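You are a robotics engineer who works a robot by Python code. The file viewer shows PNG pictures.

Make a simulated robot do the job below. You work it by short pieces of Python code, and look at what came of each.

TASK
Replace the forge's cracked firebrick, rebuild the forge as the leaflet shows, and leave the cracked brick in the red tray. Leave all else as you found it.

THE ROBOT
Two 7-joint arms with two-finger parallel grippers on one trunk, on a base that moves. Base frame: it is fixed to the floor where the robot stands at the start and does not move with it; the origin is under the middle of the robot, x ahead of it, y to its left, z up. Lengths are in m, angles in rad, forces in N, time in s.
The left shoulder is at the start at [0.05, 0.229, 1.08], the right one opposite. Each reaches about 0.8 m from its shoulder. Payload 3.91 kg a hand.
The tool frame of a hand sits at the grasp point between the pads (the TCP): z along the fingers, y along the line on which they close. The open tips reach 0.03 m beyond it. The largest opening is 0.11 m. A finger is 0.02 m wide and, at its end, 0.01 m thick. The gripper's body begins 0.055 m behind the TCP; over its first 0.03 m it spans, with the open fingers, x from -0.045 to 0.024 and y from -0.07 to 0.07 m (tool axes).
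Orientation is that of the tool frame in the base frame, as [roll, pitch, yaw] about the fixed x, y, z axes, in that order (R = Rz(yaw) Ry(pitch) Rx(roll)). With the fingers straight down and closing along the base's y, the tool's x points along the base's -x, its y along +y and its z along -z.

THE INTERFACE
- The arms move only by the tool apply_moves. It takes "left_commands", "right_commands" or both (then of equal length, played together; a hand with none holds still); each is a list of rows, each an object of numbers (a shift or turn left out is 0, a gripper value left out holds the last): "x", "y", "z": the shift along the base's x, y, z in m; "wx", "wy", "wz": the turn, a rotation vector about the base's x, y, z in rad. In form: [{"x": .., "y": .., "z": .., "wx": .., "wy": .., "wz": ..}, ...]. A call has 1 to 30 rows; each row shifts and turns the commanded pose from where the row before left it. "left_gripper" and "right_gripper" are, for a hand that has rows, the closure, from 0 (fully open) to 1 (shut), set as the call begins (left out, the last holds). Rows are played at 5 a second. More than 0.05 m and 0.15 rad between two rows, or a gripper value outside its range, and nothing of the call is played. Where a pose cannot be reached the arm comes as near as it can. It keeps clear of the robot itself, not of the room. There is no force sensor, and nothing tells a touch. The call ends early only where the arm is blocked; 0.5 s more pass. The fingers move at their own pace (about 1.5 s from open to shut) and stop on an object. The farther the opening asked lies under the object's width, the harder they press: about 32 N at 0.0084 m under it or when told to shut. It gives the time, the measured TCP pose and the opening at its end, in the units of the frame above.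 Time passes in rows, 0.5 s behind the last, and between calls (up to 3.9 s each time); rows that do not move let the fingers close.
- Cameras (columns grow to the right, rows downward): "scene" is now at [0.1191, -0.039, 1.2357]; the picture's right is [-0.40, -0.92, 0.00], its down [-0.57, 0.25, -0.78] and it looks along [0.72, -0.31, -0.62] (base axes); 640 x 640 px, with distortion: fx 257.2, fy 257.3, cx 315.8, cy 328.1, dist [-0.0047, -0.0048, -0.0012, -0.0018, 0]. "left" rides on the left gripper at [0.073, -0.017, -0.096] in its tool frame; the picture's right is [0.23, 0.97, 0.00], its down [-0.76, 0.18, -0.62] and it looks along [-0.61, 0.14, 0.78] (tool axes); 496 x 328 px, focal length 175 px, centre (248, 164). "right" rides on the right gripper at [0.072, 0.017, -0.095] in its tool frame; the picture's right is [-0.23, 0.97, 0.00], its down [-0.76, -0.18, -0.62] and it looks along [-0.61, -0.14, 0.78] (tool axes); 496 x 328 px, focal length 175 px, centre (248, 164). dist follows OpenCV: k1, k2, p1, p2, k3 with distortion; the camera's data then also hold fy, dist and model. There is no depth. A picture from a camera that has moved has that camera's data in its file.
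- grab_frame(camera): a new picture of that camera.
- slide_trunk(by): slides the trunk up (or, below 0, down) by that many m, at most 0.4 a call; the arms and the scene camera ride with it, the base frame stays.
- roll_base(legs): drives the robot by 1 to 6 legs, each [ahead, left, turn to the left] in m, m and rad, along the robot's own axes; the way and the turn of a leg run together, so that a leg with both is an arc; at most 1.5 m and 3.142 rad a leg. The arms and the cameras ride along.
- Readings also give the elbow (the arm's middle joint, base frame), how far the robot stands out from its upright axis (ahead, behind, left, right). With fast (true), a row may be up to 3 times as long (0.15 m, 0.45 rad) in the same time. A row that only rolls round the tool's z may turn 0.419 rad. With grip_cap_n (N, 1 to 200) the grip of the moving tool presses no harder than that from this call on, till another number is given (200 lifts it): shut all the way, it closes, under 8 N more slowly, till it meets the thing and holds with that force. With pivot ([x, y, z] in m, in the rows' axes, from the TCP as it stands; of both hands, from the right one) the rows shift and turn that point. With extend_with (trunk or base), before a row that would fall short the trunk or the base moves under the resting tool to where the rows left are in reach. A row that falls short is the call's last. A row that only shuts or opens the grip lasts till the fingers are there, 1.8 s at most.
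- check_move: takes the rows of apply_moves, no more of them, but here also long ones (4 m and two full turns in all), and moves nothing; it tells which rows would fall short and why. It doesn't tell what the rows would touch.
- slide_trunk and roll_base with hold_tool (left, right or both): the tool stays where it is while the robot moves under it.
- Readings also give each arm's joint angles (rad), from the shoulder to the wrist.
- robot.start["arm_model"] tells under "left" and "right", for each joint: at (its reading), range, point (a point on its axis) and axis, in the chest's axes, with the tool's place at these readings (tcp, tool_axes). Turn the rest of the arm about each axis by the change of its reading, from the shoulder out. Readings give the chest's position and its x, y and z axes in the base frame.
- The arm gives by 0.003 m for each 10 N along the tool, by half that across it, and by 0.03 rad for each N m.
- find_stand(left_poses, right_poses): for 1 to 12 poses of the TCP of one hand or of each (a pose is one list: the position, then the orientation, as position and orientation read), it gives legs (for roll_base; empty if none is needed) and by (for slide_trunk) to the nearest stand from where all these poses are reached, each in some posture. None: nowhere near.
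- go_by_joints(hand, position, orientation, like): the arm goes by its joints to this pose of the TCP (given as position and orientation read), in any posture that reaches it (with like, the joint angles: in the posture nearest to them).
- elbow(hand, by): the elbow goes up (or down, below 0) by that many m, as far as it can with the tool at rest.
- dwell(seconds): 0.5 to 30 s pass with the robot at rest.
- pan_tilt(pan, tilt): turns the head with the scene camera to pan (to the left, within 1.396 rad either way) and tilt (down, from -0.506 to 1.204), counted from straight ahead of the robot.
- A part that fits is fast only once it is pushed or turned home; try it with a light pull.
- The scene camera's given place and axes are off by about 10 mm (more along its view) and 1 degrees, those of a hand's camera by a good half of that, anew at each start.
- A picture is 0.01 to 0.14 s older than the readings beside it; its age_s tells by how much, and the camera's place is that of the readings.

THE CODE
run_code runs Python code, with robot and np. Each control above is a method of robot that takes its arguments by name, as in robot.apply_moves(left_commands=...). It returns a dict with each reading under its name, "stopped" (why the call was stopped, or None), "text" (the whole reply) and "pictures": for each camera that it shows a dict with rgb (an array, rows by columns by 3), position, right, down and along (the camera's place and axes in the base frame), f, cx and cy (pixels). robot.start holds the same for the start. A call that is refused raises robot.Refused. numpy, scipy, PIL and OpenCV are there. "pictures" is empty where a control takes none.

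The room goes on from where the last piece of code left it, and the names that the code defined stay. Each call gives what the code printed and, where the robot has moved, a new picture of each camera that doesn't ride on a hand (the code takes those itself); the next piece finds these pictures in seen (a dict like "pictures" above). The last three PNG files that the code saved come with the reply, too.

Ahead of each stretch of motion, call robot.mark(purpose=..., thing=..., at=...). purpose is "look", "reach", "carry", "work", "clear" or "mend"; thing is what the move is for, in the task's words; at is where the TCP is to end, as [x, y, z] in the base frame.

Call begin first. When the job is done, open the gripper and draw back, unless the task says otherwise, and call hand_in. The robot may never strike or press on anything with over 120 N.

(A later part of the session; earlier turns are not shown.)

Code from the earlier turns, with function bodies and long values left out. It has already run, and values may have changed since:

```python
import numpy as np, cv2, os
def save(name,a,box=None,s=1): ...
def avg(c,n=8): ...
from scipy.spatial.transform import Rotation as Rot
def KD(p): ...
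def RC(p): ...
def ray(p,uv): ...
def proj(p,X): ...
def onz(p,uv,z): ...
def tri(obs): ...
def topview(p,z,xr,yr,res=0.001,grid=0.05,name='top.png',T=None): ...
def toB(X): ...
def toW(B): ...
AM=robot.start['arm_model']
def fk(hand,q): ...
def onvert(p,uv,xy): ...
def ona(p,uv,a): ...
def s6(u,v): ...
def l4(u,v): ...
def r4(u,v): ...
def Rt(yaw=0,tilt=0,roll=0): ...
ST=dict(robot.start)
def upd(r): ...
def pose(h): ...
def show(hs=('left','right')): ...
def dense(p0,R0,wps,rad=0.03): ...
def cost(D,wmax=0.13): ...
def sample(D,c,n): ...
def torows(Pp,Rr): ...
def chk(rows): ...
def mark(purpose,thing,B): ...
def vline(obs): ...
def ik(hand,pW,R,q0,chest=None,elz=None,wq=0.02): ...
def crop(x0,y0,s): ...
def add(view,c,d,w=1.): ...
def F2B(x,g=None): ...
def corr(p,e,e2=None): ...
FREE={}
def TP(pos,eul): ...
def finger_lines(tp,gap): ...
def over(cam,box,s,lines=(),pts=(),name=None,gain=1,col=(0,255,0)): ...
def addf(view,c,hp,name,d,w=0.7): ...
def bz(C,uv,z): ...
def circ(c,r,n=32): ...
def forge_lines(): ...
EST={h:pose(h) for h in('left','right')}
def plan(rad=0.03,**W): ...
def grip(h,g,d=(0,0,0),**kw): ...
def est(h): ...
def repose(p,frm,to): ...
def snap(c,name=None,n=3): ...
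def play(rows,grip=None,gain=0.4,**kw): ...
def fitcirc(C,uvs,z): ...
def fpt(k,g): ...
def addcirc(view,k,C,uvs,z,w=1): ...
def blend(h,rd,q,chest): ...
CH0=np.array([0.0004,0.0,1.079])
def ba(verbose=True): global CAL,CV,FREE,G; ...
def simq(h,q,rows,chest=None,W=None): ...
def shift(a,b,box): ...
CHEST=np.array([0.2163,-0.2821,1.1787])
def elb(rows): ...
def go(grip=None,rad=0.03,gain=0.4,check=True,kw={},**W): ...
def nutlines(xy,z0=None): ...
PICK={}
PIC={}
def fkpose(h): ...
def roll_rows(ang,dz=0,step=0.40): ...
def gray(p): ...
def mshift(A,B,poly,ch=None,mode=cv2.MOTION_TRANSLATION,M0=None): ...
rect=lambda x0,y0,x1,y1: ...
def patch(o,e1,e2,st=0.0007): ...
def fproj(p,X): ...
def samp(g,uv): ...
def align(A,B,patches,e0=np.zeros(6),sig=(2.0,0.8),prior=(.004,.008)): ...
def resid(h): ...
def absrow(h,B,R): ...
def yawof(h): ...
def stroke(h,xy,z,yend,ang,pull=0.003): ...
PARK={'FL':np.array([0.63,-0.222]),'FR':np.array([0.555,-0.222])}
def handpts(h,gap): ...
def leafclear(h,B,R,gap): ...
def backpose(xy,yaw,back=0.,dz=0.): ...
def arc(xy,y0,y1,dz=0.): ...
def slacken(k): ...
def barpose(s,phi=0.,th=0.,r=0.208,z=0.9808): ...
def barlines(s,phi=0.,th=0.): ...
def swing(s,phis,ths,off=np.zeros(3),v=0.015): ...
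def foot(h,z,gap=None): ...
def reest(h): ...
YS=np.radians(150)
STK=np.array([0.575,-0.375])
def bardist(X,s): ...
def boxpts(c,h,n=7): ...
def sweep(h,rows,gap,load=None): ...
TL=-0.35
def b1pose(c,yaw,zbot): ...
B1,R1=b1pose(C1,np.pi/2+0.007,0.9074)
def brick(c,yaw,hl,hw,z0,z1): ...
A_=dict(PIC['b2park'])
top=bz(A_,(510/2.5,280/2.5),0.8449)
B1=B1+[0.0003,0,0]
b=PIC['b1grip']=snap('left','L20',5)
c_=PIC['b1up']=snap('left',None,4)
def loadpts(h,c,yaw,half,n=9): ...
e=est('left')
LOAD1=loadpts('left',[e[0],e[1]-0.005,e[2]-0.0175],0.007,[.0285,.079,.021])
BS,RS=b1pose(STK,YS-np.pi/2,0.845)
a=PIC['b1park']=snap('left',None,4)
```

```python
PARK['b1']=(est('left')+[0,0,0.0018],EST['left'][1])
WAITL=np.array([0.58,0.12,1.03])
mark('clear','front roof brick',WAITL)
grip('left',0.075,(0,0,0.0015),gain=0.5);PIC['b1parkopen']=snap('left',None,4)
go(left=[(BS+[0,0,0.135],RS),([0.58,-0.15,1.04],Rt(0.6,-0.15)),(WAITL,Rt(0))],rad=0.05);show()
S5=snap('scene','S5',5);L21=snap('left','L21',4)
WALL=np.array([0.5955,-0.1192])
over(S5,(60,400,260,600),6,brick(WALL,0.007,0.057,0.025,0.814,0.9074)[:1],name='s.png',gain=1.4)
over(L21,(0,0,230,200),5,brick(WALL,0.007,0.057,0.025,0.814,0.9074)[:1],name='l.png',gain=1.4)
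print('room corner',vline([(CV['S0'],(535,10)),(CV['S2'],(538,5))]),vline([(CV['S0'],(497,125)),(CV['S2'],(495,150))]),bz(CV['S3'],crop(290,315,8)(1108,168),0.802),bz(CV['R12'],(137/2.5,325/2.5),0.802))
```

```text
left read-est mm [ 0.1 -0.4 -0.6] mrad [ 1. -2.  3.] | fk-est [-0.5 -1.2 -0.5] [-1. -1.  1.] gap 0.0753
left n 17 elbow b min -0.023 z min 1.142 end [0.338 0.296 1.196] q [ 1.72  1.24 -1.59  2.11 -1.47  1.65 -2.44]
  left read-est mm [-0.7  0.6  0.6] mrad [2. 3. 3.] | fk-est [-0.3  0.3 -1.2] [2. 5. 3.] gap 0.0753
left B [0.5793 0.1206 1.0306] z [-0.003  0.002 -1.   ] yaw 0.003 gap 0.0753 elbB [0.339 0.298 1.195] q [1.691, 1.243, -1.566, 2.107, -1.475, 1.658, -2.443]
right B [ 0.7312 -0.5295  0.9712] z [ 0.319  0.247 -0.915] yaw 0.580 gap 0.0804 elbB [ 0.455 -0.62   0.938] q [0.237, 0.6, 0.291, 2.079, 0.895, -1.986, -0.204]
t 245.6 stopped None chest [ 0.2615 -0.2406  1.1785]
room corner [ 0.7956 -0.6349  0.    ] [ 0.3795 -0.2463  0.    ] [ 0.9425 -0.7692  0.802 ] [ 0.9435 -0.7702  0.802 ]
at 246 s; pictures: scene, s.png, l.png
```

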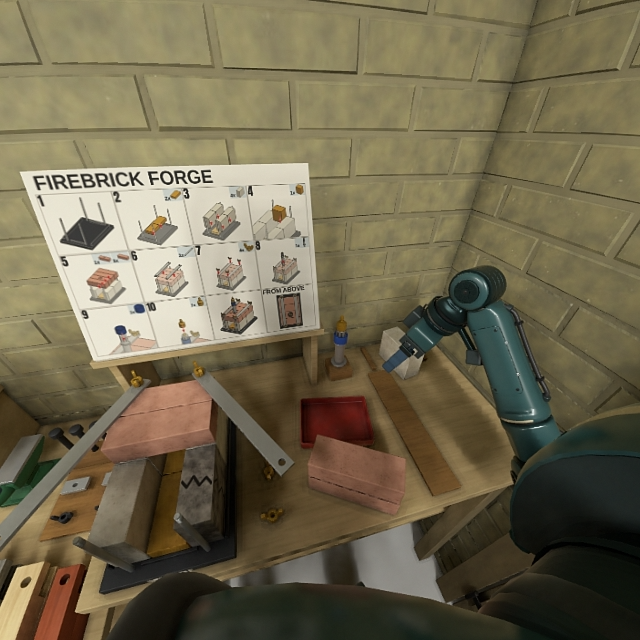

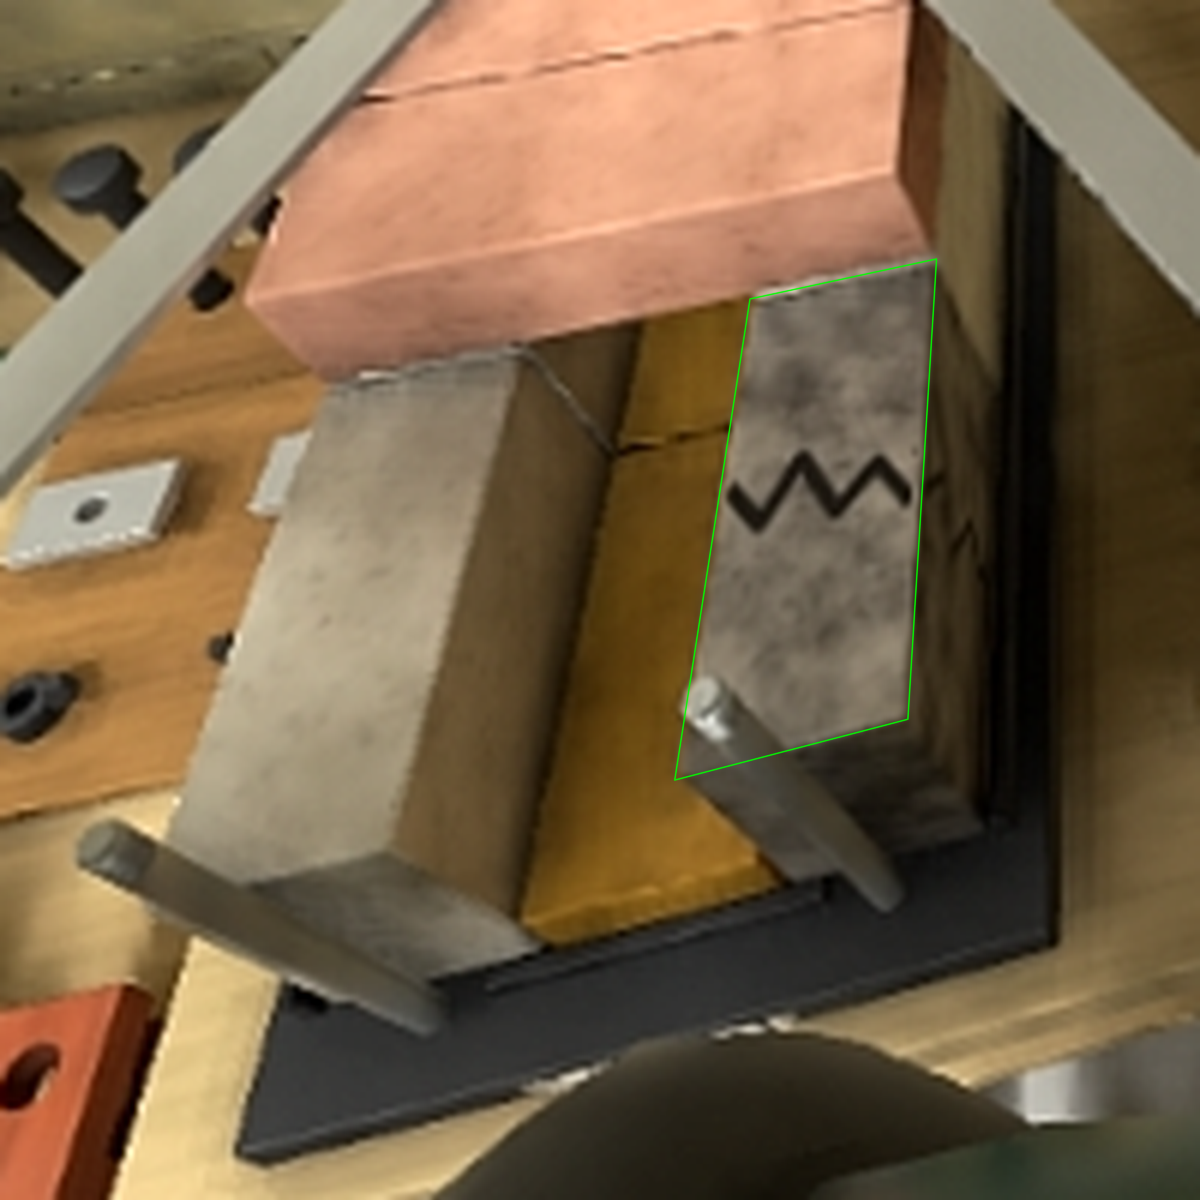

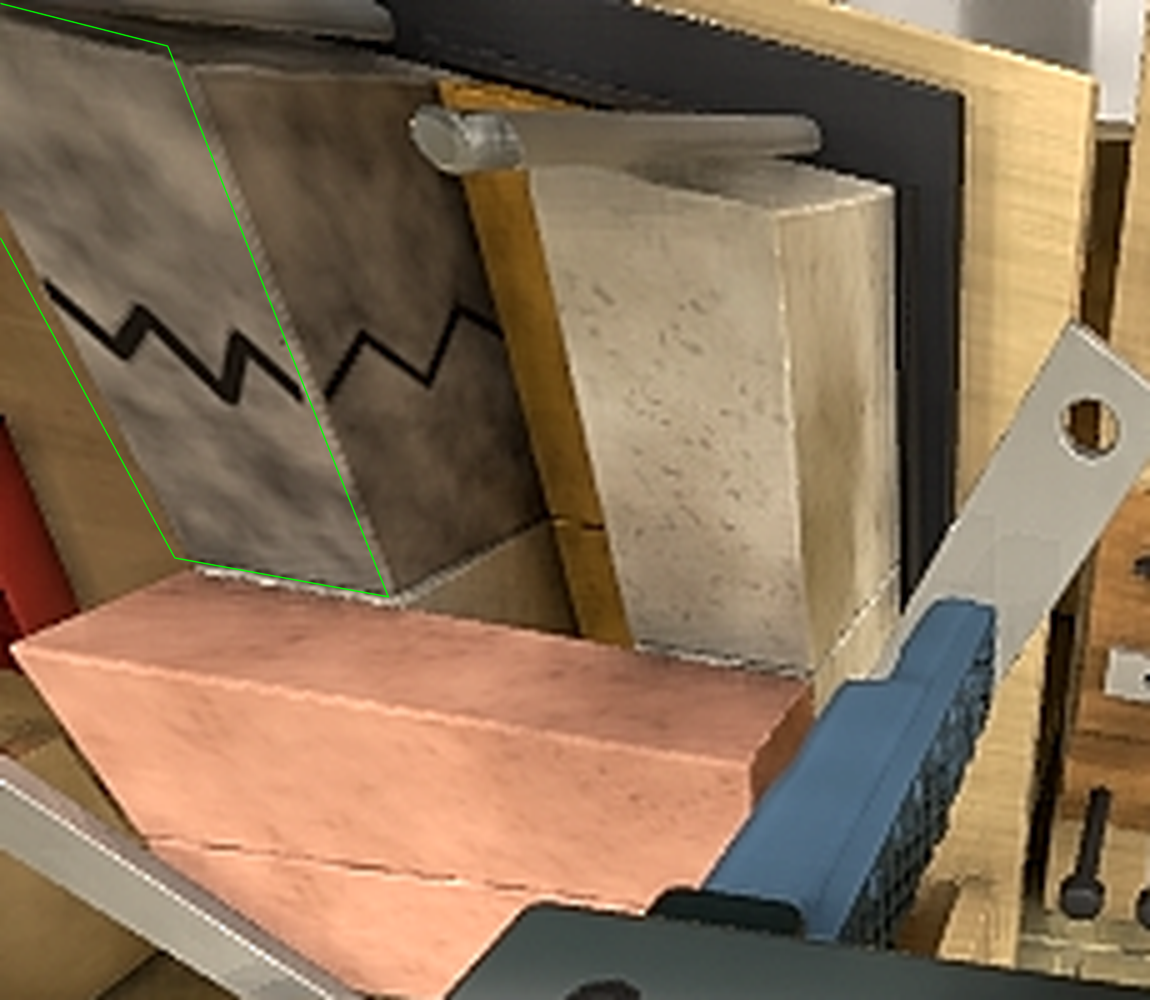

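```python
ba(False);print({k:FREE[k].round(4) for k in FREE if k.startswith('sp')})
def simseq(h,q,p,R,legs,chest,verbose=True):
    for name,wps in legs:
        if name=='elbow':
            el=fk(h,q)[2][3][2]+chest[2]
            for ez in np.linspace(el,el+wps,6)[1:]: q,e_,E_=ik(h,p,R,q,chest=chest,elz=ez)
            print('  elbow ->',toB(E_).round(3),q.round(2));continue
        D=dense(p,R,wps,0.04);c=cost(D);n=max(2,int(np.ceil(c[-1]+1.5)));Pp,Rr=sample(D,c,n);o=simq(h,q,torows(Pp,Rr),chest)
        Q=np.array([x[0] for x in o]);E=np.array([x[1] for x in o]);i=E[:,1].argmin();q=Q[-1];p,R=Pp[-1],Rr[len(Rr)-1]
        err=np.linalg.norm(fk(h,q)[0]+chest-p)
        if verbose: print('%-8s n%2d J6 min %.2f J2 min %.2f J4 max %.2f | elbow worst'%(name,n,Q[:,5].min(),Q[:,1].min(),Q[:,3].max()),E[i].round(3),'end',E[-1].round(3),'q',q.round(2),'err %.3f'%err)
    return q,p,R
TW=0.35
def wallpose(c,yaw,ztop,up=0.,pitch=0.):
    d=np.array([np.cos(yaw),np.sin(yaw)]);return np.array([*(c-0.005*d),ztop-0.002+up]),Rt(yaw,TW+pitch)
SPC=np.array([0.8475,-0.6075]);SPY=0.21;TRAY=np.array([0.704,-0.378]);TRY=1.41
for ztr in(1.28,):
    ch=CHEST.copy();ch[2]=ztr;p,R=EST['right'];p=p+[0,0,ztr-1.1787];q=np.array(ST['right_joint angles'])
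    legs=[('toforge',[([0.72,-0.42,1.04],Rt(0.8,0.75)),([0.62,-0.22,1.02],Rt(0.6,0.6)),wallpose(WALL,0,0.9074,0.07)]),
     ('down',[wallpose(WALL,0,0.9074)]),('up',[wallpose(WALL,0,0.9074,0.165)]),
     ('totray',[([0.66,-0.25,1.07],Rt(0.8,0.5)),wallpose(TRAY,TRY,0.897,0.16),wallpose(TRAY,TRY,0.897)]),
     ('tospare',[wallpose(TRAY,TRY,0.897,0.06,0.1),([0.76,-0.52,0.96],Rt(0.5,0.6)),wallpose(SPC,SPY,0.895,0.05)]),('down',[wallpose(SPC,SPY,0.895)]),
     ('carry',[wallpose(SPC,SPY,0.895,0.04),([0.77,-0.58,0.97],Rt(0.3,0.6)),([0.72,-0.42,1.05],Rt(0.7,0.65)),([0.63,-0.2,1.07],Rt(0.4,0.5)),wallpose(WALL,0,0.9074,0.165)]),('down',[wallpose(WALL,0,0.9074)])]
    simseq('right',q,p,R,legs,ch)
```

```text
{'spA': array([ 0.8946, -0.5712,  0.8916]), 'spB': array([ 0.9051, -0.6186,  0.8919]), 'spC': array([ 0.8941, -0.5709,  0.8064]), 'spD': array([ 0.787 , -0.5935,  0.891 ]), 'spE': array([ 0.793 , -0.6402,  0.8933]), 'spF': array([ 0.7827, -0.5934,  0.8078]), 'spG': array([ 0.793 , -0.6403,  0.807 ])}
toforge  n16 J6 min -1.95 J2 min -0.38 J4 max 2.41 | elbow worst [ 0.452 -0.616  1.033] end [ 0.369 -0.324  1.   ] q [ 0.1  -0.38 -0.81  1.84 -0.52 -1.94  0.77] err 0.001
down     n 4 J6 min -1.91 J2 min -0.37 J4 max 1.82 | elbow worst [ 0.356 -0.348  0.99 ] end [ 0.356 -0.348  0.99 ] q [ 0.04 -0.31 -0.79  1.71 -0.48 -1.73  0.84] err 0.001
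up       n 6 J6 min -1.96 J2 min -0.37 J4 max 1.89 | elbow worst [ 0.357 -0.344  0.991] end [ 0.376 -0.325  1.   ] q [ 0.12 -0.37 -0.77  1.89 -0.51 -1.96  0.71] err 0.082
totray   n17 J6 min -1.95 J2 min -0.35 J4 max 2.19 | elbow worst [ 0.452 -0.578  1.012] end [ 0.425 -0.564  0.998] q [ 0.13  0.4  -0.21  1.57  0.74 -1.44 -1.06] err 0.082
tospare  n14 J6 min -1.52 J2 min 0.36 J4 max 1.74 | elbow worst [ 0.4   -0.581  0.999] end [ 0.495 -0.577  1.033] q [ 0.39  0.46  0.2   1.16  0.49 -1.32 -0.4 ] err 0.082
down     n 3 J6 min -1.29 J2 min 0.44 J4 max 1.13 | elbow worst [ 0.496 -0.575  1.032] end [ 0.5   -0.568  1.031] q [ 0.41  0.44  0.19  0.99  0.49 -1.17 -0.47] err 0.082
carry    n19 J6 min -1.96 J2 min -0.37 J4 max 2.26 | elbow worst [ 0.431 -0.58   1.006] end [ 0.376 -0.325  1.   ] q [ 0.12 -0.37 -0.77  1.89 -0.51 -1.96  0.71] err 0.082
down     n 6 J6 min -1.92 J2 min -0.36 J4 max 1.87 | elbow worst [ 0.352 -0.371  0.982] end [ 0.352 -0.371  0.982] q [ 0.01 -0.24 -0.74  1.54 -0.45 -1.47  0.9 ] err 0.082
at 246 s; pictures: none, as the robot has not moved
```

```python
def vpose(c,yaw,ztop,up=0.): return np.array([*c,ztop-0.003+up]),Rt(yaw)
for ztr in(1.24,1.28):
    print('trunk',ztr)
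    ch=CHEST.copy();ch[2]=ztr;p,R=EST['right'];p=p+[0,0,ztr-1.1787];q=np.array(ST['right_joint angles'])
    legs=[('first',[([0.735,-0.49,1.02],Rt(0.65,0.65))]),('toM',[([0.72,-0.40,1.02],Rt(0.8,0.8)),([0.65,-0.22,1.01],Rt(0.7,0.7))]),('elbow',0.15),
     ('hover',[vpose(WALL,0,0.9074,0.07)]),('down',[vpose(WALL,0,0.9074)]),('up',[vpose(WALL,0,0.9074,0.165)]),
     ('totray',[([0.66,-0.25,1.07],Rt(0.8)),vpose(TRAY,TRY,0.897,0.16),vpose(TRAY,TRY,0.897)]),('elbow',-0.13),
     ('tospare',[([0.71,-0.385,0.945],Rt(1.2,0.2)),([0.77,-0.50,0.95],Rt(0.5,0.55)),wallpose(SPC,SPY,0.892,0.045)]),('down',[wallpose(SPC,SPY,0.892)]),
     ('carry',[wallpose(SPC,SPY,0.892,0.04),([0.77,-0.58,0.97],Rt(0.3,0.6)),([0.73,-0.45,1.03],Rt(0.7,0.7)),([0.68,-0.30,1.07],Rt(0.8,0.7))]),('elbow',0.17),
     ('over',[([0.62,-0.17,1.07],Rt(0.3,0.45)),wallpose(WALL,0,0.9074,0.165)]),('down',[wallpose(WALL,0,0.9074)])]
    simseq('right',q,p,R,legs,ch)
```

```text
trunk 1.24
first    n 4 J6 min -1.96 J2 min 0.47 J4 max 2.18 | elbow worst [ 0.453 -0.619  0.995] end [ 0.423 -0.595  0.971] q [ 0.11  0.47  0.33  2.18  0.86 -1.75 -0.31] err 0.001
toM      n 9 J6 min -1.76 J2 min 0.03 J4 max 2.39 | elbow worst [ 0.421 -0.59   0.968] end [ 0.414 -0.447  0.936] q [ 0.16  0.03 -0.53  2.34  0.09 -1.76  0.08] err 0.001
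  elbow -> [ 0.585 -0.59   1.086] [ 0.91  0.64 -1.27  2.34  0.52 -1.45  0.99]
hover    n10 J6 min -1.99 J2 min 0.01 J4 max 2.33 | elbow worst [ 0.588 -0.581  1.083] end [ 0.592 -0.399  1.055] q [ 0.91  0.01 -1.17  1.73  0.91 -1.99  1.62] err 0.000
down     n 4 J6 min -1.96 J2 min 0.01 J4 max 1.73 | elbow worst [ 0.577 -0.413  1.033] end [ 0.577 -0.413  1.033] q [ 0.82  0.04 -1.26  1.65  0.82 -1.82  1.56] err 0.000
up       n 6 J6 min -1.99 J2 min 0.01 J4 max 1.77 | elbow worst [ 0.58  -0.411  1.036] end [ 0.638 -0.394  1.144] q [ 1.23  0.01 -1.19  1.76  1.28 -1.98  1.79] err 0.000
totray   n17 J6 min -1.98 J2 min 0.04 J4 max 2.01 | elbow worst [ 0.575 -0.648  1.141] end [ 0.564 -0.643  1.111] q [ 0.92  0.84 -1.26  1.87  1.11 -1.51 -0.27] err 0.000
  elbow -> [ 0.488 -0.56   0.981] [ 0.37  0.44 -0.44  1.87  0.59 -1.98 -0.67]
tospare  n14 J6 min -1.99 J2 min 0.41 J4 max 2.01 | elbow worst [ 0.5   -0.593  1.004] end [ 0.5   -0.593  1.004] q [ 0.41  0.52  0.21  1.49  0.51 -1.67 -0.26] err 0.000
down     n 3 J6 min -1.64 J2 min 0.50 J4 max 1.47 | elbow worst [ 0.498 -0.592  1.002] end [ 0.49  -0.587  0.994] q [ 0.37  0.5   0.2   1.41  0.49 -1.55 -0.29] err 0.000
carry    n13 J6 min -1.94 J2 min 0.21 J4 max 2.41 | elbow worst [ 0.452 -0.594  0.98 ] end [ 0.479 -0.497  0.96 ] q [ 0.34  0.21 -0.21  2.41  0.56 -1.94  0.01] err 0.000
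  elbow -> [ 0.546 -0.672  1.13 ] [ 0.9   0.96 -0.94  2.41  0.93 -1.31  0.66]
over     n 9 J6 min -1.99 J2 min -0.01 J4 max 2.41 | elbow worst [ 0.557 -0.658  1.124] end [ 0.644 -0.385  1.172] q [ 1.34 -0.01 -1.37  1.92  1.08 -1.99  1.95] err 0.000
down     n 6 J6 min -1.97 J2 min -0.00 J4 max 1.93 | elbow worst [ 0.622 -0.404  1.1  ] end [ 0.622 -0.404  1.1  ] q [ 1.11  0.04 -1.69  1.79  0.77 -1.68  1.94] err 0.000
trunk 1.28
first    n 4 J6 min -1.94 J2 min 0.44 J4 max 2.14 | elbow worst [ 0.45  -0.618  1.033] end [ 0.397 -0.589  1.002] q [ 0.02  0.44  0.31  2.14  0.81 -1.63 -0.38] err 0.001
toM      n 9 J6 min -1.62 J2 min -0.02 J4 max 2.33 | elbow worst [ 0.395 -0.584  1.   ] end [ 0.367 -0.44   0.97 ] q [ 0.01 -0.02 -0.48  2.29  0.02 -1.6  -0.05] err 0.001
  elbow -> [ 0.306 -0.343  0.995] [-0.15 -0.38 -0.31  2.29 -0.16 -1.57 -0.45]
hover    n10 J6 min -1.97 J2 min -0.38 J4 max 2.28 | elbow worst [ 0.308 -0.342  0.995] end [ 0.422 -0.317  1.013] q [ 0.29 -0.38 -0.64  1.53 -0.13 -1.97  0.84] err 0.054
down     n 4 J6 min -1.94 J2 min -0.37 J4 max 1.51 | elbow worst [ 0.414 -0.33   1.004] end [ 0.414 -0.33   1.004] q [ 0.24 -0.34 -0.64  1.37 -0.12 -1.76  0.85] err 0.054
up       n 6 J6 min -1.98 J2 min -0.38 J4 max 1.52 | elbow worst [ 0.415 -0.328  1.005] end [ 0.471 -0.309  1.036] q [ 0.48 -0.38 -0.7   1.41  0.05 -1.98  0.98] err 0.128
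totray   n17 J6 min -1.99 J2 min -0.34 J4 max 1.68 | elbow worst [ 0.544 -0.558  1.059] end [ 0.525 -0.532  1.035] q [ 0.53  0.39 -0.87  1.26  0.68 -1.4  -0.64] err 0.128
  elbow -> [ 0.434 -0.461  0.981] [ 0.2   0.06 -0.11  1.79  0.09 -1.99 -1.11]
tospare  n14 J6 min -1.99 J2 min 0.13 J4 max 1.95 | elbow worst [ 0.506 -0.535  1.023] end [ 0.506 -0.535  1.023] q [ 0.44  0.31  0.42  1.42  0.26 -1.64 -0.48] err 0.000
down     n 3 J6 min -1.61 J2 min 0.29 J4 max 1.40 | elbow worst [ 0.504 -0.534  1.021] end [ 0.497 -0.531  1.016] q [ 0.4   0.29  0.42  1.32  0.26 -1.51 -0.5 ] err 0.000
carry    n13 J6 min -1.92 J2 min -0.09 J4 max 2.38 | elbow worst [ 0.494 -0.533  1.015] end [ 0.412 -0.417  0.978] q [ 0.16 -0.09 -0.07  2.38  0.29 -1.92 -0.38] err 0.000
  elbow -> [ 0.394 -0.334  0.998] [ 0.16 -0.38  0.05  2.38  0.07 -1.98 -0.69]
over     n 9 J6 min -1.98 J2 min -0.38 J4 max 2.39 | elbow worst [ 0.388 -0.334  0.998] end [ 0.381 -0.322  1.002] q [ 0.14 -0.38 -0.78  1.89 -0.51 -1.98  0.72] err 0.073
down     n 6 J6 min -1.95 J2 min -0.37 J4 max 1.88 | elbow worst [ 0.355 -0.37   0.982] end [ 0.355 -0.37   0.982] q [ 0.02 -0.24 -0.75  1.56 -0.44 -1.49  0.9 ] err 0.073
at 246 s; pictures: none, as the robot has not moved
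```

```python
def test(h,q0,q1,chest):
    p0,R0_,_,_=fk(h,np.array(q0));p1,R1_,_,_=fk(h,np.array(q1))
    D=dense(p0+chest,Rot.from_matrix(R0_),[(toB(p1+chest),Rot.from_matrix(R1_))]);c=cost(D);Pp,Rr=sample(D,c,10)
    o=simq(h,q0,torows(Pp,Rr),chest);print(h,'pred',o[-1][0].round(2),o[-1][1].round(3),'\n   real',np.round(q1,2),toB(fk(h,np.array(q1))[2][3]+chest).round(3),'J6 path',np.array([x[0][5] for x in o]).round(2))
test('left',[1.862,0.272,-1.412,1.349,-1.339,1.857,-2.005],[1.847,1.335,-1.489,2.11,-1.328,1.838,-2.508],CH0)
test('right',[0.429,0.408,-0.169,2.454,1.157,-1.82,-0.091],[0.382,0.129,-0.691,2.264,0.607,-1.377,-0.061],CHEST)
test('right',[0.047,0.503,0.463,2.353,1.093,-1.922,-0.34],[0.171,0.805,0.204,2.079,1.058,-1.81,-0.077],CHEST)
test('right',[-0.162,0.827,0.494,2.332,1.333,-1.632,-0.288],[-0.103,0.757,0.419,2.353,1.227,-1.651,-0.223],CHEST)
```

```text
left pred [ 1.72  1.33 -1.35  2.11 -1.34  1.87 -2.5 ] [0.049 0.542 1.097] 
   real [ 1.85  1.34 -1.49  2.11 -1.33  1.84 -2.51] [0.046 0.542 1.106] J6 path [1.86 1.86 1.86 1.86 1.86 1.86 1.87 1.87 1.87 1.87]
right pred [ 0.35  0.08 -0.66  2.26  0.59 -1.41 -0.11] [ 0.471 -0.451  0.893] 
   real [ 0.38  0.13 -0.69  2.26  0.61 -1.38 -0.06] [ 0.482 -0.463  0.898] J6 path [-1.81 -1.77 -1.73 -1.68 -1.64 -1.59 -1.53 -1.48 -1.43 -1.41]
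right pred [ 0.23  0.62  0.28  2.08  0.91 -1.97 -0.19] [ 0.456 -0.627  0.941] 
   real [ 0.17  0.8   0.2   2.08  1.06 -1.81 -0.08] [ 0.443 -0.671  0.973] J6 path [-1.92 -1.93 -1.94 -1.94 -1.95 -1.96 -1.96 -1.97 -1.97 -1.97]
right pred [-0.14  0.81  0.42  2.35  1.25 -1.59 -0.2 ] [ 0.379 -0.687  0.971] 
   real [-0.1   0.76  0.42  2.35  1.23 -1.65 -0.22] [ 0.383 -0.674  0.958] J6 path [-1.63 -1.63 -1.62 -1.62 -1.61 -1.61 -1.6  -1.6  -1.59 -1.59]
at 246 s; pictures: none, as the robot has not moved
```

```python
def simq(h,q,rows,chest=None,W=None):
    chest=CHEST if chest is None else chest
    q=np.array(q,float);p,Rm,_,_=fk(h,q);R=Rot.from_matrix(Rm);rg=np.array(AM[h]['range']);out=[]
    for w in rows:
        for s in range(2):
            p=p+np.array([w.get(x,0) for x in'xyz'])/2;R=Rot.from_rotvec(np.array([w.get(x,0) for x in('wx','wy','wz')])/2)*R
            for it in range(5):
                pc,Rc,pts,ax=fk(h,q);J=np.vstack([np.cross(ax,pc-pts).T,ax.T])
                e=np.r_[p-pc,(R*Rot.from_matrix(Rc).inv()).as_rotvec()]
                dq=J.T@np.linalg.solve(J@J.T+1e-7*np.eye(6),e);q=q+np.clip(dq,-.2,.2)
                nv=np.linalg.svd(J)[2][-1];ex=abs(q[5])-1.79
                if ex>0 and it<3: q=q+nv*np.clip(-np.sign(q[5])*ex/nv[5],-.25,.25)
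        out.append((q.copy(),toB(fk(h,q)[2][3]+chest)))
    return out
test('right',[0.047,0.503,0.463,2.353,1.093,-1.922,-0.34],[0.171,0.805,0.204,2.079,1.058,-1.81,-0.077],CHEST)
for ztr in(1.22,1.25):
    print('trunk',ztr)
    ch=CHEST.copy();ch[2]=ztr;p,R=EST['right'];p=p+[0,0,ztr-1.1787];q=np.array(ST['right_joint angles'])
    dz=ztr-1.1787
    legs=[('first',[([0.75,-0.505,0.965+dz],Rt(0.58,0.56),0.05)]),('toM',[([0.75,-0.42,1.01],Rt(0.7,0.8)),([0.66,-0.24,1.01],Rt(0.6,0.7))]),
     ('hover',[vpose(WALL,0,0.9074,0.07)]),('down',[vpose(WALL,0,0.9074)]),('up',[vpose(WALL,0,0.9074,0.165)]),
     ('totray',[([0.66,-0.25,1.07],Rt(0.8)),vpose(TRAY,TRY,0.897,0.16),vpose(TRAY,TRY,0.897)]),
     ('tiltup',[([0.704,-0.378,0.94],Rt(TRY)),([0.76,-0.39,0.955],Rt(0.9,0.55))]),('elbow',-0.15),
     ('tospare',[([0.79,-0.52,0.95],Rt(0.45,0.55)),wallpose(SPC,SPY,0.892,0.045)]),('down',[wallpose(SPC,SPY,0.892)]),
     ('carry',[wallpose(SPC,SPY,0.892,0.04),([0.775,-0.57,0.97],Rt(0.3,0.6)),([0.74,-0.45,1.02],Rt(0.6,0.7)),([0.69,-0.30,1.07],Rt(0.7,0.7))]),
     ('over',[([0.62,-0.17,1.07],Rt(0.3,0.45)),wallpose(WALL,0,0.9074,0.165)]),('down',[wallpose(WALL,0,0.9074)])]
    simseq('right',q,p,R,legs,ch)
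```

```text
right pred [ 0.16  0.83  0.19  2.08  1.07 -1.79 -0.07] [ 0.442 -0.676  0.978] 
   real [ 0.17  0.8   0.2   2.08  1.06 -1.81 -0.08] [ 0.443 -0.671  0.973] J6 path [-1.79 -1.79 -1.79 -1.79 -1.79 -1.79 -1.79 -1.79 -1.79 -1.79]
trunk 1.22
first    n 3 J6 min -1.77 J2 min 0.73 J4 max 2.11 | elbow worst [ 0.442 -0.668  1.011] end [ 0.437 -0.656  0.997] q [ 0.14  0.73  0.18  2.11  0.96 -1.66 -0.09] err 0.001
toM      n 9 J6 min -1.79 J2 min 0.26 J4 max 2.39 | elbow worst [ 0.436 -0.651  0.993] end [ 0.49  -0.516  0.949] q [ 0.39  0.3  -0.67  2.38  0.27 -1.79  0.48] err 0.001
hover    n 9 J6 min -1.79 J2 min 0.07 J4 max 2.36 | elbow worst [ 0.578 -0.541  1.026] end [ 0.635 -0.411  1.107] q [ 1.19  0.07 -1.38  1.75  1.21 -1.79  1.77] err 0.001
down     n 4 J6 min -1.77 J2 min 0.07 J4 max 1.74 | elbow worst [ 0.623 -0.418  1.077] end [ 0.623 -0.418  1.077] q [ 1.09  0.09 -1.48  1.68  1.1  -1.66  1.72] err 0.001
up       n 6 J6 min -1.79 J2 min 0.07 J4 max 1.76 | elbow worst [ 0.625 -0.417  1.082] end [ 0.655 -0.406  1.196] q [ 1.48  0.07 -1.36  1.75  1.52 -1.79  1.84] err 0.001
totray   n17 J6 min -1.79 J2 min 0.09 J4 max 2.00 | elbow worst [ 0.585 -0.654  1.164] end [ 0.58  -0.647  1.131] q [ 1.13  0.88 -1.47  1.9   1.23 -1.44 -0.21] err 0.001
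tiltup   n 9 J6 min -1.51 J2 min 0.89 J4 max 2.00 | elbow worst [ 0.521 -0.708  1.151] end [ 0.521 -0.708  1.151] q [ 1.03  1.15 -1.27  2.    1.22 -0.93  0.13] err 0.001
  elbow -> [ 0.478 -0.637  1.001] [ 0.33  0.71 -0.28  2.    0.96 -1.47 -0.17]
tospare  n 8 J6 min -1.51 J2 min 0.73 J4 max 2.00 | elbow worst [ 0.448 -0.675  1.02 ] end [ 0.491 -0.668  1.039] q [ 0.42  0.85 -0.12  1.51  0.86 -1.51 -0.  ] err 0.000
down     n 3 J6 min -1.49 J2 min 0.81 J4 max 1.50 | elbow worst [ 0.489 -0.666  1.036] end [ 0.484 -0.66   1.026] q [ 0.37  0.81 -0.14  1.45  0.83 -1.41 -0.03] err 0.000
carry    n13 J6 min -1.77 J2 min 0.56 J4 max 2.40 | elbow worst [ 0.407 -0.693  1.026] end [ 0.535 -0.585  1.006] q [ 0.58  0.56 -0.46  2.4   0.76 -1.77  0.46] err 0.000
over     n 8 J6 min -1.79 J2 min 0.02 J4 max 2.40 | elbow worst [ 0.549 -0.582  1.016] end [ 0.653 -0.391  1.231] q [ 1.6   0.02 -1.5   1.92  1.31 -1.79  2.03] err 0.000
down     n 6 J6 min -1.77 J2 min 0.00 J4 max 1.92 | elbow worst [ 0.653 -0.391  1.208] end [ 0.644 -0.388  1.147] q [ 1.35  0.   -1.83  1.82  0.98 -1.55  2.08] err 0.000
trunk 1.25
first    n 3 J6 min -1.77 J2 min 0.73 J4 max 2.11 | elbow worst [ 0.442 -0.668  1.041] end [ 0.437 -0.656  1.027] q [ 0.14  0.73  0.18  2.11  0.96 -1.66 -0.09] err 0.001
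toM      n 9 J6 min -1.71 J2 min 0.19 J4 max 2.36 | elbow worst [ 0.434 -0.651  1.021] end [ 0.433 -0.491  0.953] q [ 0.2   0.19 -0.57  2.34  0.12 -1.71  0.28] err 0.001
hover    n 9 J6 min -1.79 J2 min 0.07 J4 max 2.33 | elbow worst [ 0.524 -0.525  1.002] end [ 0.623 -0.413  1.109] q [ 1.09  0.07 -1.37  1.72  1.11 -1.79  1.72] err 0.001
down     n 4 J6 min -1.77 J2 min 0.07 J4 max 1.71 | elbow worst [ 0.608 -0.419  1.082] end [ 0.608 -0.419  1.082] q [ 0.99  0.08 -1.47  1.63  1.   -1.65  1.67] err 0.001
up       n 6 J6 min -1.79 J2 min 0.07 J4 max 1.76 | elbow worst [ 0.611 -0.418  1.087] end [ 0.652 -0.407  1.198] q [ 1.39  0.07 -1.37  1.76  1.43 -1.79  1.83] err 0.001
totray   n17 J6 min -1.79 J2 min 0.09 J4 max 2.01 | elbow worst [ 0.585 -0.654  1.196] end [ 0.578 -0.643  1.149] q [ 1.08  0.86 -1.49  1.85  1.18 -1.38 -0.22] err 0.001
tiltup   n 9 J6 min -1.46 J2 min 0.87 J4 max 1.96 | elbow worst [ 0.521 -0.704  1.17 ] end [ 0.521 -0.704  1.17 ] q [ 0.97  1.13 -1.29  1.96  1.17 -0.87  0.12] err 0.001
  elbow -> [ 0.466 -0.632  1.02 ] [ 0.27  0.68 -0.28  1.96  0.91 -1.41 -0.22]
tospare  n 8 J6 min -1.46 J2 min 0.70 J4 max 1.96 | elbow worst [ 0.439 -0.667  1.038] end [ 0.486 -0.659  1.057] q [ 0.38  0.8  -0.11  1.47  0.82 -1.46 -0.03] err 0.000
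down     n 3 J6 min -1.43 J2 min 0.76 J4 max 1.46 | elbow worst [ 0.484 -0.658  1.054] end [ 0.481 -0.651  1.044] q [ 0.35  0.76 -0.13  1.39  0.79 -1.35 -0.07] err 0.000
carry    n13 J6 min -1.71 J2 min 0.53 J4 max 2.39 | elbow worst [ 0.397 -0.685  1.043] end [ 0.508 -0.583  1.014] q [ 0.45  0.53 -0.45  2.39  0.66 -1.71  0.38] err 0.000
over     n 8 J6 min -1.79 J2 min 0.02 J4 max 2.39 | elbow worst [ 0.568 -0.571  1.059] end [ 0.653 -0.391  1.233] q [ 1.51  0.02 -1.53  1.93  1.22 -1.79  2.03] err 0.000
down     n 6 J6 min -1.77 J2 min 0.01 J4 max 1.92 | elbow worst [ 0.648 -0.393  1.192] end [ 0.636 -0.39   1.151] q [ 1.26  0.01 -1.85  1.78  0.89 -1.53  2.06] err 0.000
at 246 s; pictures: none, as the robot has not moved
```

```python
def wallclear(E):
    E=np.atleast_2d(E);d1=np.hypot(np.maximum(E[:,0]-0.48,0),E[:,1]+0.747);d2=E[:,1]+0.775
    return np.minimum(d1,d2)-0.072
def swivel(h,q,dz,chest):
    p,Rm,pts,_=fk(h,q);z0=pts[3][2];q=q.copy()
    for i in range(300):
        pc,Rc,pts,ax=fk(h,q);J=np.vstack([np.cross(ax,pc-pts).T,ax.T]);e=np.r_[p-pc,Rot.from_matrix(Rm@Rc.T).as_rotvec()]
        q=q+J.T@np.linalg.solve(J@J.T+1e-7*np.eye(6),e);nv=np.linalg.svd(J)[2][-1]
        g=fk(h,q+1e-3*nv)[2][3][2]-fk(h,q)[2][3][2]
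        if abs(g)<8e-6 or (pts[3][2]-z0)*np.sign(dz)>=abs(dz) or abs(q[5])>1.985: break
        q=q+0.015*nv*np.sign(g*dz)
    return q
def simseq(h,q,p,R,legs,chest):
    for name,wps in legs:
        if name=='elbow':
            q=swivel(h,q,wps,chest);print('  elbow ->',toB(fk(h,q)[2][3]+chest).round(3),q.round(2));continue
        D=dense(p,R,wps,0.04);c=cost(D);n=max(2,int(np.ceil(c[-1]+1.5)));Pp,Rr=sample(D,c,n);o=simq(h,q,torows(Pp,Rr),chest)
        Q=np.array([x[0] for x in o]);E=np.array([x[1] for x in o]);w=wallclear(E);i=w.argmin();q=Q[-1];p,R=Pp[-1],Rr[len(Rr)-1]
        print('%-8s n%2d J6 %.2f J2 %.2f J4 %.2f | clear %.3f at'%(name,n,Q[:,5].min(),Q[:,1].min(),Q[:,3].max(),w[i]),E[i].round(3),'end',E[-1].round(3),'q',q.round(2))
    return q,p,R
ztr=1.26;ch=CHEST.copy();ch[2]=ztr;q0=np.array(ST['right_joint angles'])
HB,HR=vpose(WALL,0,0.9074,0.13)
for ez in(1.14,1.2,1.27):
    q1,e_,E_=ik('right',toW(HB),HR,np.array([1.2,0.07,-1.4,1.75,1.2,-1.7,1.8]),chest=ch,elz=ez)
    T=[fk('right',q0+s*(q1-q0)) for s in np.linspace(0,1,11)]
    print(q1.round(2),'clear',wallclear(np.array([toB(t[2][3]+ch) for t in T])).min().round(3),'tcp',[toB(t[0]+ch).round(2).tolist() for t in T[1:-1:2]])
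q1,e_,E_=ik('right',toW(HB),HR,q1,chest=ch,elz=1.2)
legs=[('down',[vpose(WALL,0,0.9074)]),('up',[vpose(WALL,0,0.9074,0.165)]),
     ('totray',[([0.67,-0.25,1.07],Rt(0.8)),vpose(TRAY,TRY,0.897,0.16),vpose(TRAY,TRY,0.897)]),('elbow',-0.14),
     ('tiltup',[([0.704,-0.378,0.935],Rt(TRY)),([0.765,-0.39,0.95],Rt(0.3,0.45))]),('elbow',-0.08),
     ('tospare',[([0.79,-0.52,0.95],Rt(0.25,0.5)),wallpose(SPC,SPY,0.892,0.045)]),('down',[wallpose(SPC,SPY,0.892)]),
     ('carry',[wallpose(SPC,SPY,0.892,0.04),([0.785,-0.57,0.97],Rt(0.2,0.55)),([0.745,-0.45,1.02],Rt(0.4,0.65)),([0.69,-0.30,1.07],Rt(0.6,0.65))]),
     ('over',[([0.62,-0.17,1.07],Rt(0.3,0.45)),wallpose(WALL,0,0.9074,0.165)]),('down',[wallpose(WALL,0,0.9074)])]
simseq('right',q1,toW(HB),HR,legs,ch);
```

```text
[ 1.16  0.05 -1.29  1.76  1.19 -1.88  1.76] clear 0.053 tcp [[0.74, -0.47, 1.05], [0.74, -0.35, 1.05], [0.71, -0.25, 1.06], [0.66, -0.17, 1.06], [0.61, -0.13, 1.05]]
[ 1.37  0.09 -1.49  1.76  1.39 -1.67  1.82] clear 0.053 tcp [[0.74, -0.46, 1.05], [0.74, -0.33, 1.07], [0.7, -0.22, 1.09], [0.65, -0.14, 1.08], [0.6, -0.12, 1.05]]
[ 1.61  0.08 -1.72  1.76  1.58 -1.42  1.85] clear 0.053 tcp [[0.75, -0.45, 1.06], [0.74, -0.3, 1.1], [0.69, -0.18, 1.12], [0.62, -0.11, 1.1], [0.59, -0.1, 1.06]]
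down     n 5 J6 -1.64 J2 0.08 J4 1.75 | clear 0.287 at [ 0.641 -0.416  1.16 ] end [ 0.633 -0.414  1.139] q [ 1.18  0.08 -1.69  1.62  1.17 -1.45  1.76]
up       n 6 J6 -1.72 J2 0.08 J4 1.77 | clear 0.287 at [ 0.641 -0.416  1.16 ] end [ 0.654 -0.411  1.218] q [ 1.43  0.08 -1.44  1.77  1.45 -1.72  1.84]
totray   n17 J6 -1.72 J2 0.11 J4 2.00 | clear 0.049 at [ 0.586 -0.654  1.215] end [ 0.583 -0.641  1.166] q [ 1.13  0.85 -1.59  1.83  1.19 -1.32 -0.21]
  elbow -> [ 0.502 -0.593  1.025] [ 0.44  0.58 -0.63  1.83  0.73 -1.82 -0.55]
tiltup   n12 J6 -1.79 J2 0.65 J4 1.99 | clear 0.049 at [ 0.499 -0.628  1.047] end [ 0.484 -0.618  1.03 ] q [ 0.36  0.65 -0.48  1.99  0.56 -1.53  0.5 ]
  elbow -> [ 0.435 -0.459  0.961] [ 0.21  0.05  0.01  1.99  0.11 -1.75 -0.1 ]
tospare  n 8 J6 -1.74 J2 0.07 J4 1.99 | clear 0.117 at [ 0.504 -0.56   1.01 ] end [ 0.504 -0.56   1.01 ] q [ 0.43  0.4   0.33  1.46  0.37 -1.66 -0.38]
down     n 3 J6 -1.64 J2 0.38 J4 1.44 | clear 0.117 at [ 0.501 -0.559  1.008] end [ 0.493 -0.555  1.002] q [ 0.38  0.38  0.33  1.37  0.36 -1.54 -0.41]
carry    n12 J6 -1.79 J2 0.16 J4 2.38 | clear 0.106 at [ 0.498 -0.57   1.011] end [ 0.51  -0.57   1.019] q [ 0.46  0.49 -0.49  2.38  0.57 -1.79  0.46]
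over     n 8 J6 -1.79 J2 0.02 J4 2.37 | clear 0.106 at [ 0.528 -0.576  1.034] end [ 0.652 -0.391  1.234] q [ 1.48  0.02 -1.54  1.92  1.19 -1.79  2.03]
down     n 6 J6 -1.77 J2 0.01 J4 1.92 | clear 0.310 at [ 0.646 -0.393  1.193] end [ 0.633 -0.391  1.152] q [ 1.23  0.01 -1.86  1.76  0.86 -1.52  2.05]
at 246 s; pictures: none, as the robot has not moved
```

```python
mark('reach','cracked firebrick',vpose(WALL,0,0.9074)[0])
r=upd(robot.slide_trunk(by=0.08));print(ST['chest position'],ST['trunk travel left (down, up)'])
HB,HR=vpose(WALL,0.007,0.9074,0.11)
q1,e_,E_=ik('right',toW(HB),HR,q1,chest=ch,elz=1.2)
r=upd(robot.go_by_joints(hand='right',position=toW(HB).tolist(),orientation=HR.as_euler('xyz').tolist(),like=q1.tolist()));show()
print(ST['chest position'],ST['trunk travel left (down, up)'],ST['chest axes'])
CHEST=np.array([0.2163,-0.2819,ST['chest position'][2]])
for h in('left','right'): reest(h);print(h,toB(pose(h)[0]),toB(fkpose(h)[0]))
C=snap('right','R13',4)
over(C,(130,0,380,200),5,brick(WALL,0.007,0.057,0.025,0.814,0.9074)[:1]+foot('right',0.9074),name='r.png',gain=1.3);
```

```text
[0.2174, -0.2815, 1.2576] [-0.478, 0.025]
left B [0.5803 0.1212 1.1104] z [-0.003  0.002 -1.   ] yaw 0.005 gap 0.0753 elbB [0.339 0.295 1.272] q [1.723, 1.241, -1.599, 2.105, -1.468, 1.649, -2.442]
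right B [ 0.596  -0.1201  1.0147] z [ 0.003 -0.003 -1.   ] yaw 0.006 gap 0.0804 elbB [ 0.651 -0.414  1.194] q [1.361, 0.093, -1.539, 1.751, 1.365, -1.621, 1.813]
t 251.2 stopped None chest [ 0.2621 -0.2402  1.2574]
[0.2171, -0.2815, 1.2574] [-0.478, 0.025] [[1.0, -0.0005, 0.0], [0.0005, 1.0, 0.0], [0.0, 0.0, 1.0]]
left [0.5803 0.1212 1.1104] [0.5804 0.1203 1.1093]
right [ 0.596  -0.1201  1.0147] [ 0.5958 -0.1193  1.0139]
at 251 s; pictures: scene, r.png
```

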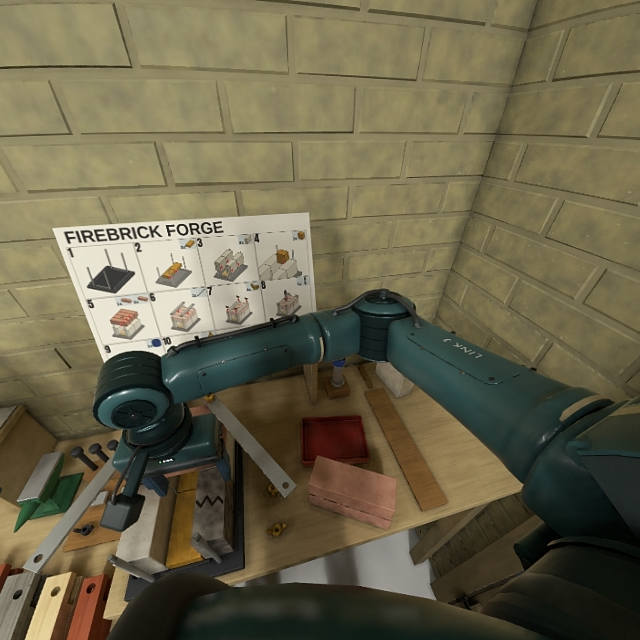

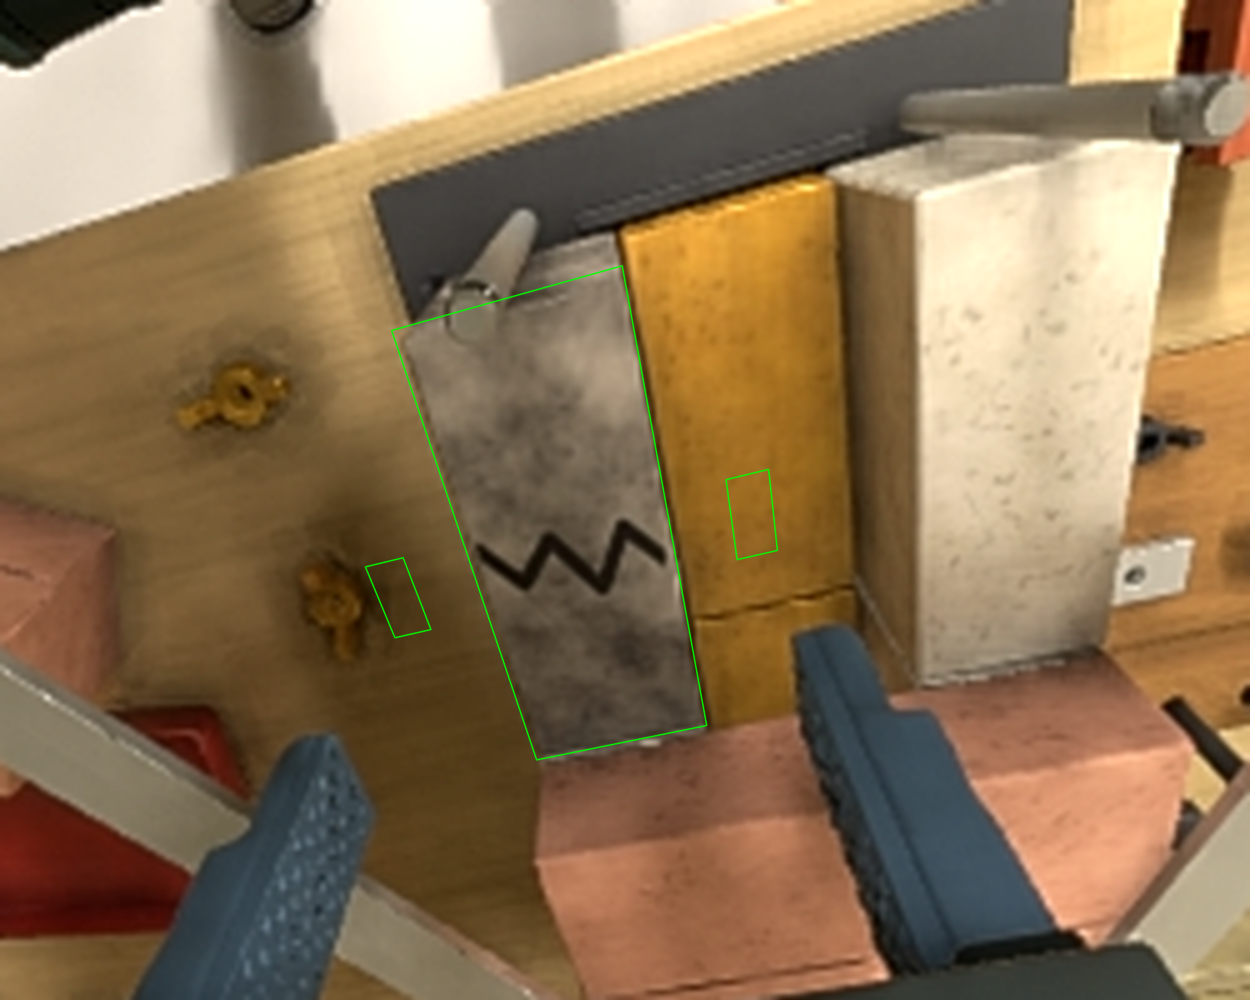

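```python
WALL=np.array([0.596,-0.119]);B,R=vpose(WALL,0.007,0.9074)
go(right=[(B+[0,0,0.03],R,0.03),(B,R,0.015)],grip=dict(right=0.07));a=PIC['wopen']=snap('right','R14',4)
grip('right',0,gain=0);b=PIC['wgrip']=snap('right','R15',4);PICK['w']=(est('right'),EST['right'][1]);print(PICK['w'][0])
mark('carry','cracked firebrick',vpose(TRAY,TRY,0.897)[0])
go(right=[(est('right')+[-0.0008,0,0.012],None,0.006),(est('right')+[-0.0012,0,0.06],None,0.016)],check=False,gain=0);c_=snap('right')
save('r.png',np.hstack([over(x,(150,0,330,200),3.5,gain=1.3) for x in(a,b,c_)]))
```

```text
right n 7 elbow b min -0.415 z min 1.141 end [ 0.634 -0.413  1.141] q [ 1.19  0.08 -1.7   1.62  1.18 -1.44  1.75]
  right read-est mm [-0.6  1.4  1.7] mrad [1. 6. 2.] | fk-est [-0.7  0.4 -0.2] [0. 7. 2.] gap 0.0703
  right read-est mm [-0.3  0.9  1.3] mrad [0. 3. 2.] | fk-est [-0.4  0.1 -0.5] [0. 4. 1.] gap 0.0497
[ 0.5957 -0.1187  0.9046]
  right read-est mm [0.2 0.5 0.4] mrad [ 0.  3. -0.] | fk-est [ 0.3 -0.4  0.5] [0. 2. 2.] gap 0.0497
at 256 s; pictures: scene, r.png
```

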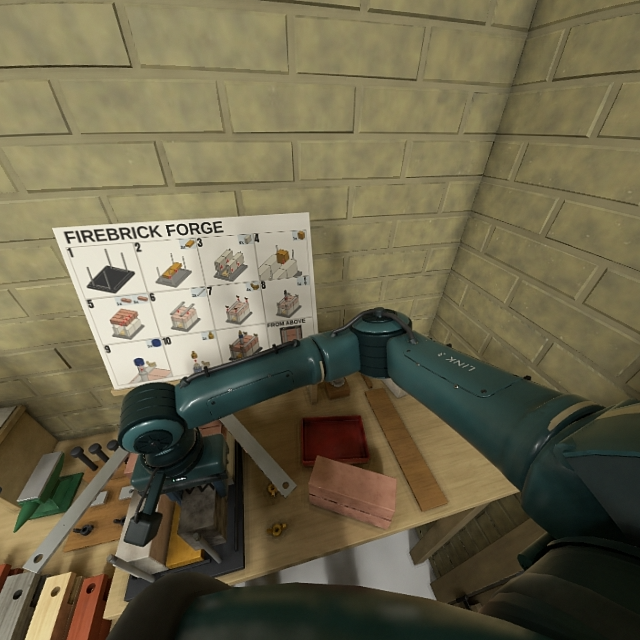

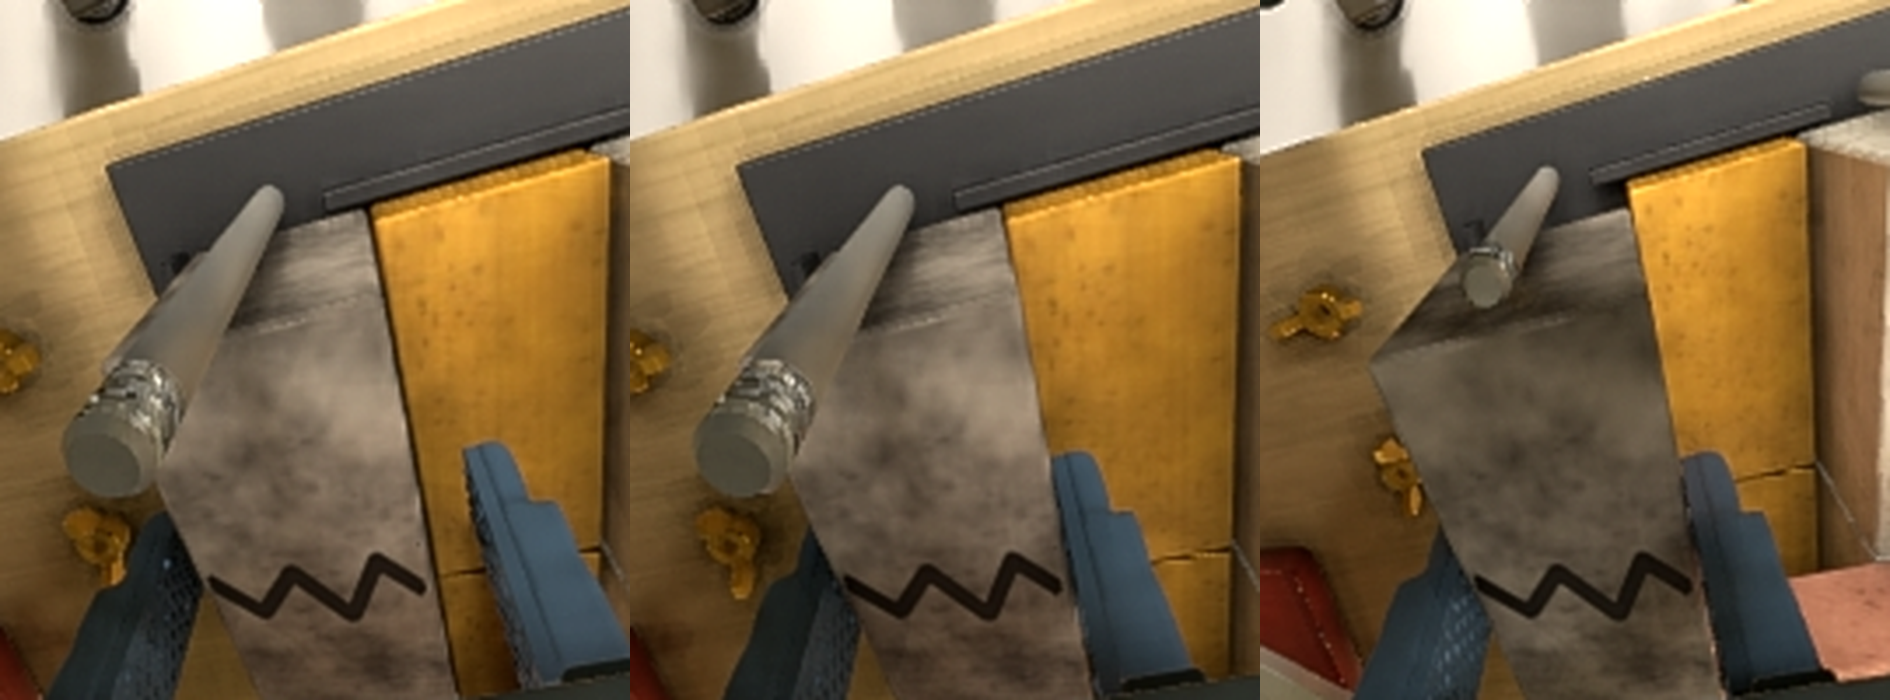

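```python
def elb(rows):
    for h,rs in rows.items():
        o=simq(h,ST[h+'_joint angles'],rs);E=np.array([x[1] for x in o]);Q=np.array([x[0] for x in o])
        print(h,'n',len(rs),'wall %.3f'%wallclear(E).min() if h=='right' else '','|J6| max %.2f'%np.abs(Q[:,5]).max(),'end',E[-1].round(3),'q',Q[-1].round(2))
        if h=='right' and wallclear(E).min()<0.035: raise Exception('elbow too near the wall')
TRAY=np.array([0.703,-0.378]);e=est('right')
LOADW=loadpts('right',e+[0,0,-0.043],0.007,[.057,.025,.0465])
wr=[([e[0],e[1],1.075],None,0.03),([0.67,-0.25,1.075],Rt(0.8)),([*TRAY,1.06],Rt(TRY)),([*TRAY,0.93],Rt(TRY),0.035)]
rows=plan(right=wr,rad=0.02);X=sweep('right',rows['right'],0.05,LOADW);print('bar',bardist(X,'R'),'a max',X[:,0].max())
go(right=wr,rad=0.02,gain=0.3);show(['right'])
C=snap('right','R16',3)
over(C,(0,0,496,240),2.5,brick(TRAY,TRY,0.057,0.025,0.806,0.806)[:1],name='r.png',gain=1.3);
```

```text
bar 0.02906455329614172 a max 0.7759395105482857
right n 20 wall 0.048 |J6| max 1.72 end [ 0.583 -0.647  1.179] q [ 1.19  0.88 -1.55  1.9   1.25 -1.4  -0.2 ]
  right read-est mm [-1.  -2.2 -0.4] mrad [-3. -1. -5.] | fk-est [-1.1 -0.5  0.4] [-4.  1. -2.] gap 0.0497
right B [ 0.702  -0.3802  0.9296] z [ 0.001 -0.003 -1.   ] yaw 1.405 gap 0.0497 elbB [ 0.584 -0.65   1.182] q [1.201, 0.883, -1.562, 1.904, 1.255, -1.393, -0.187]
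t 260.2 stopped None chest [ 0.2618 -0.2413  1.2575]
at 260 s; pictures: scene, r.png
```

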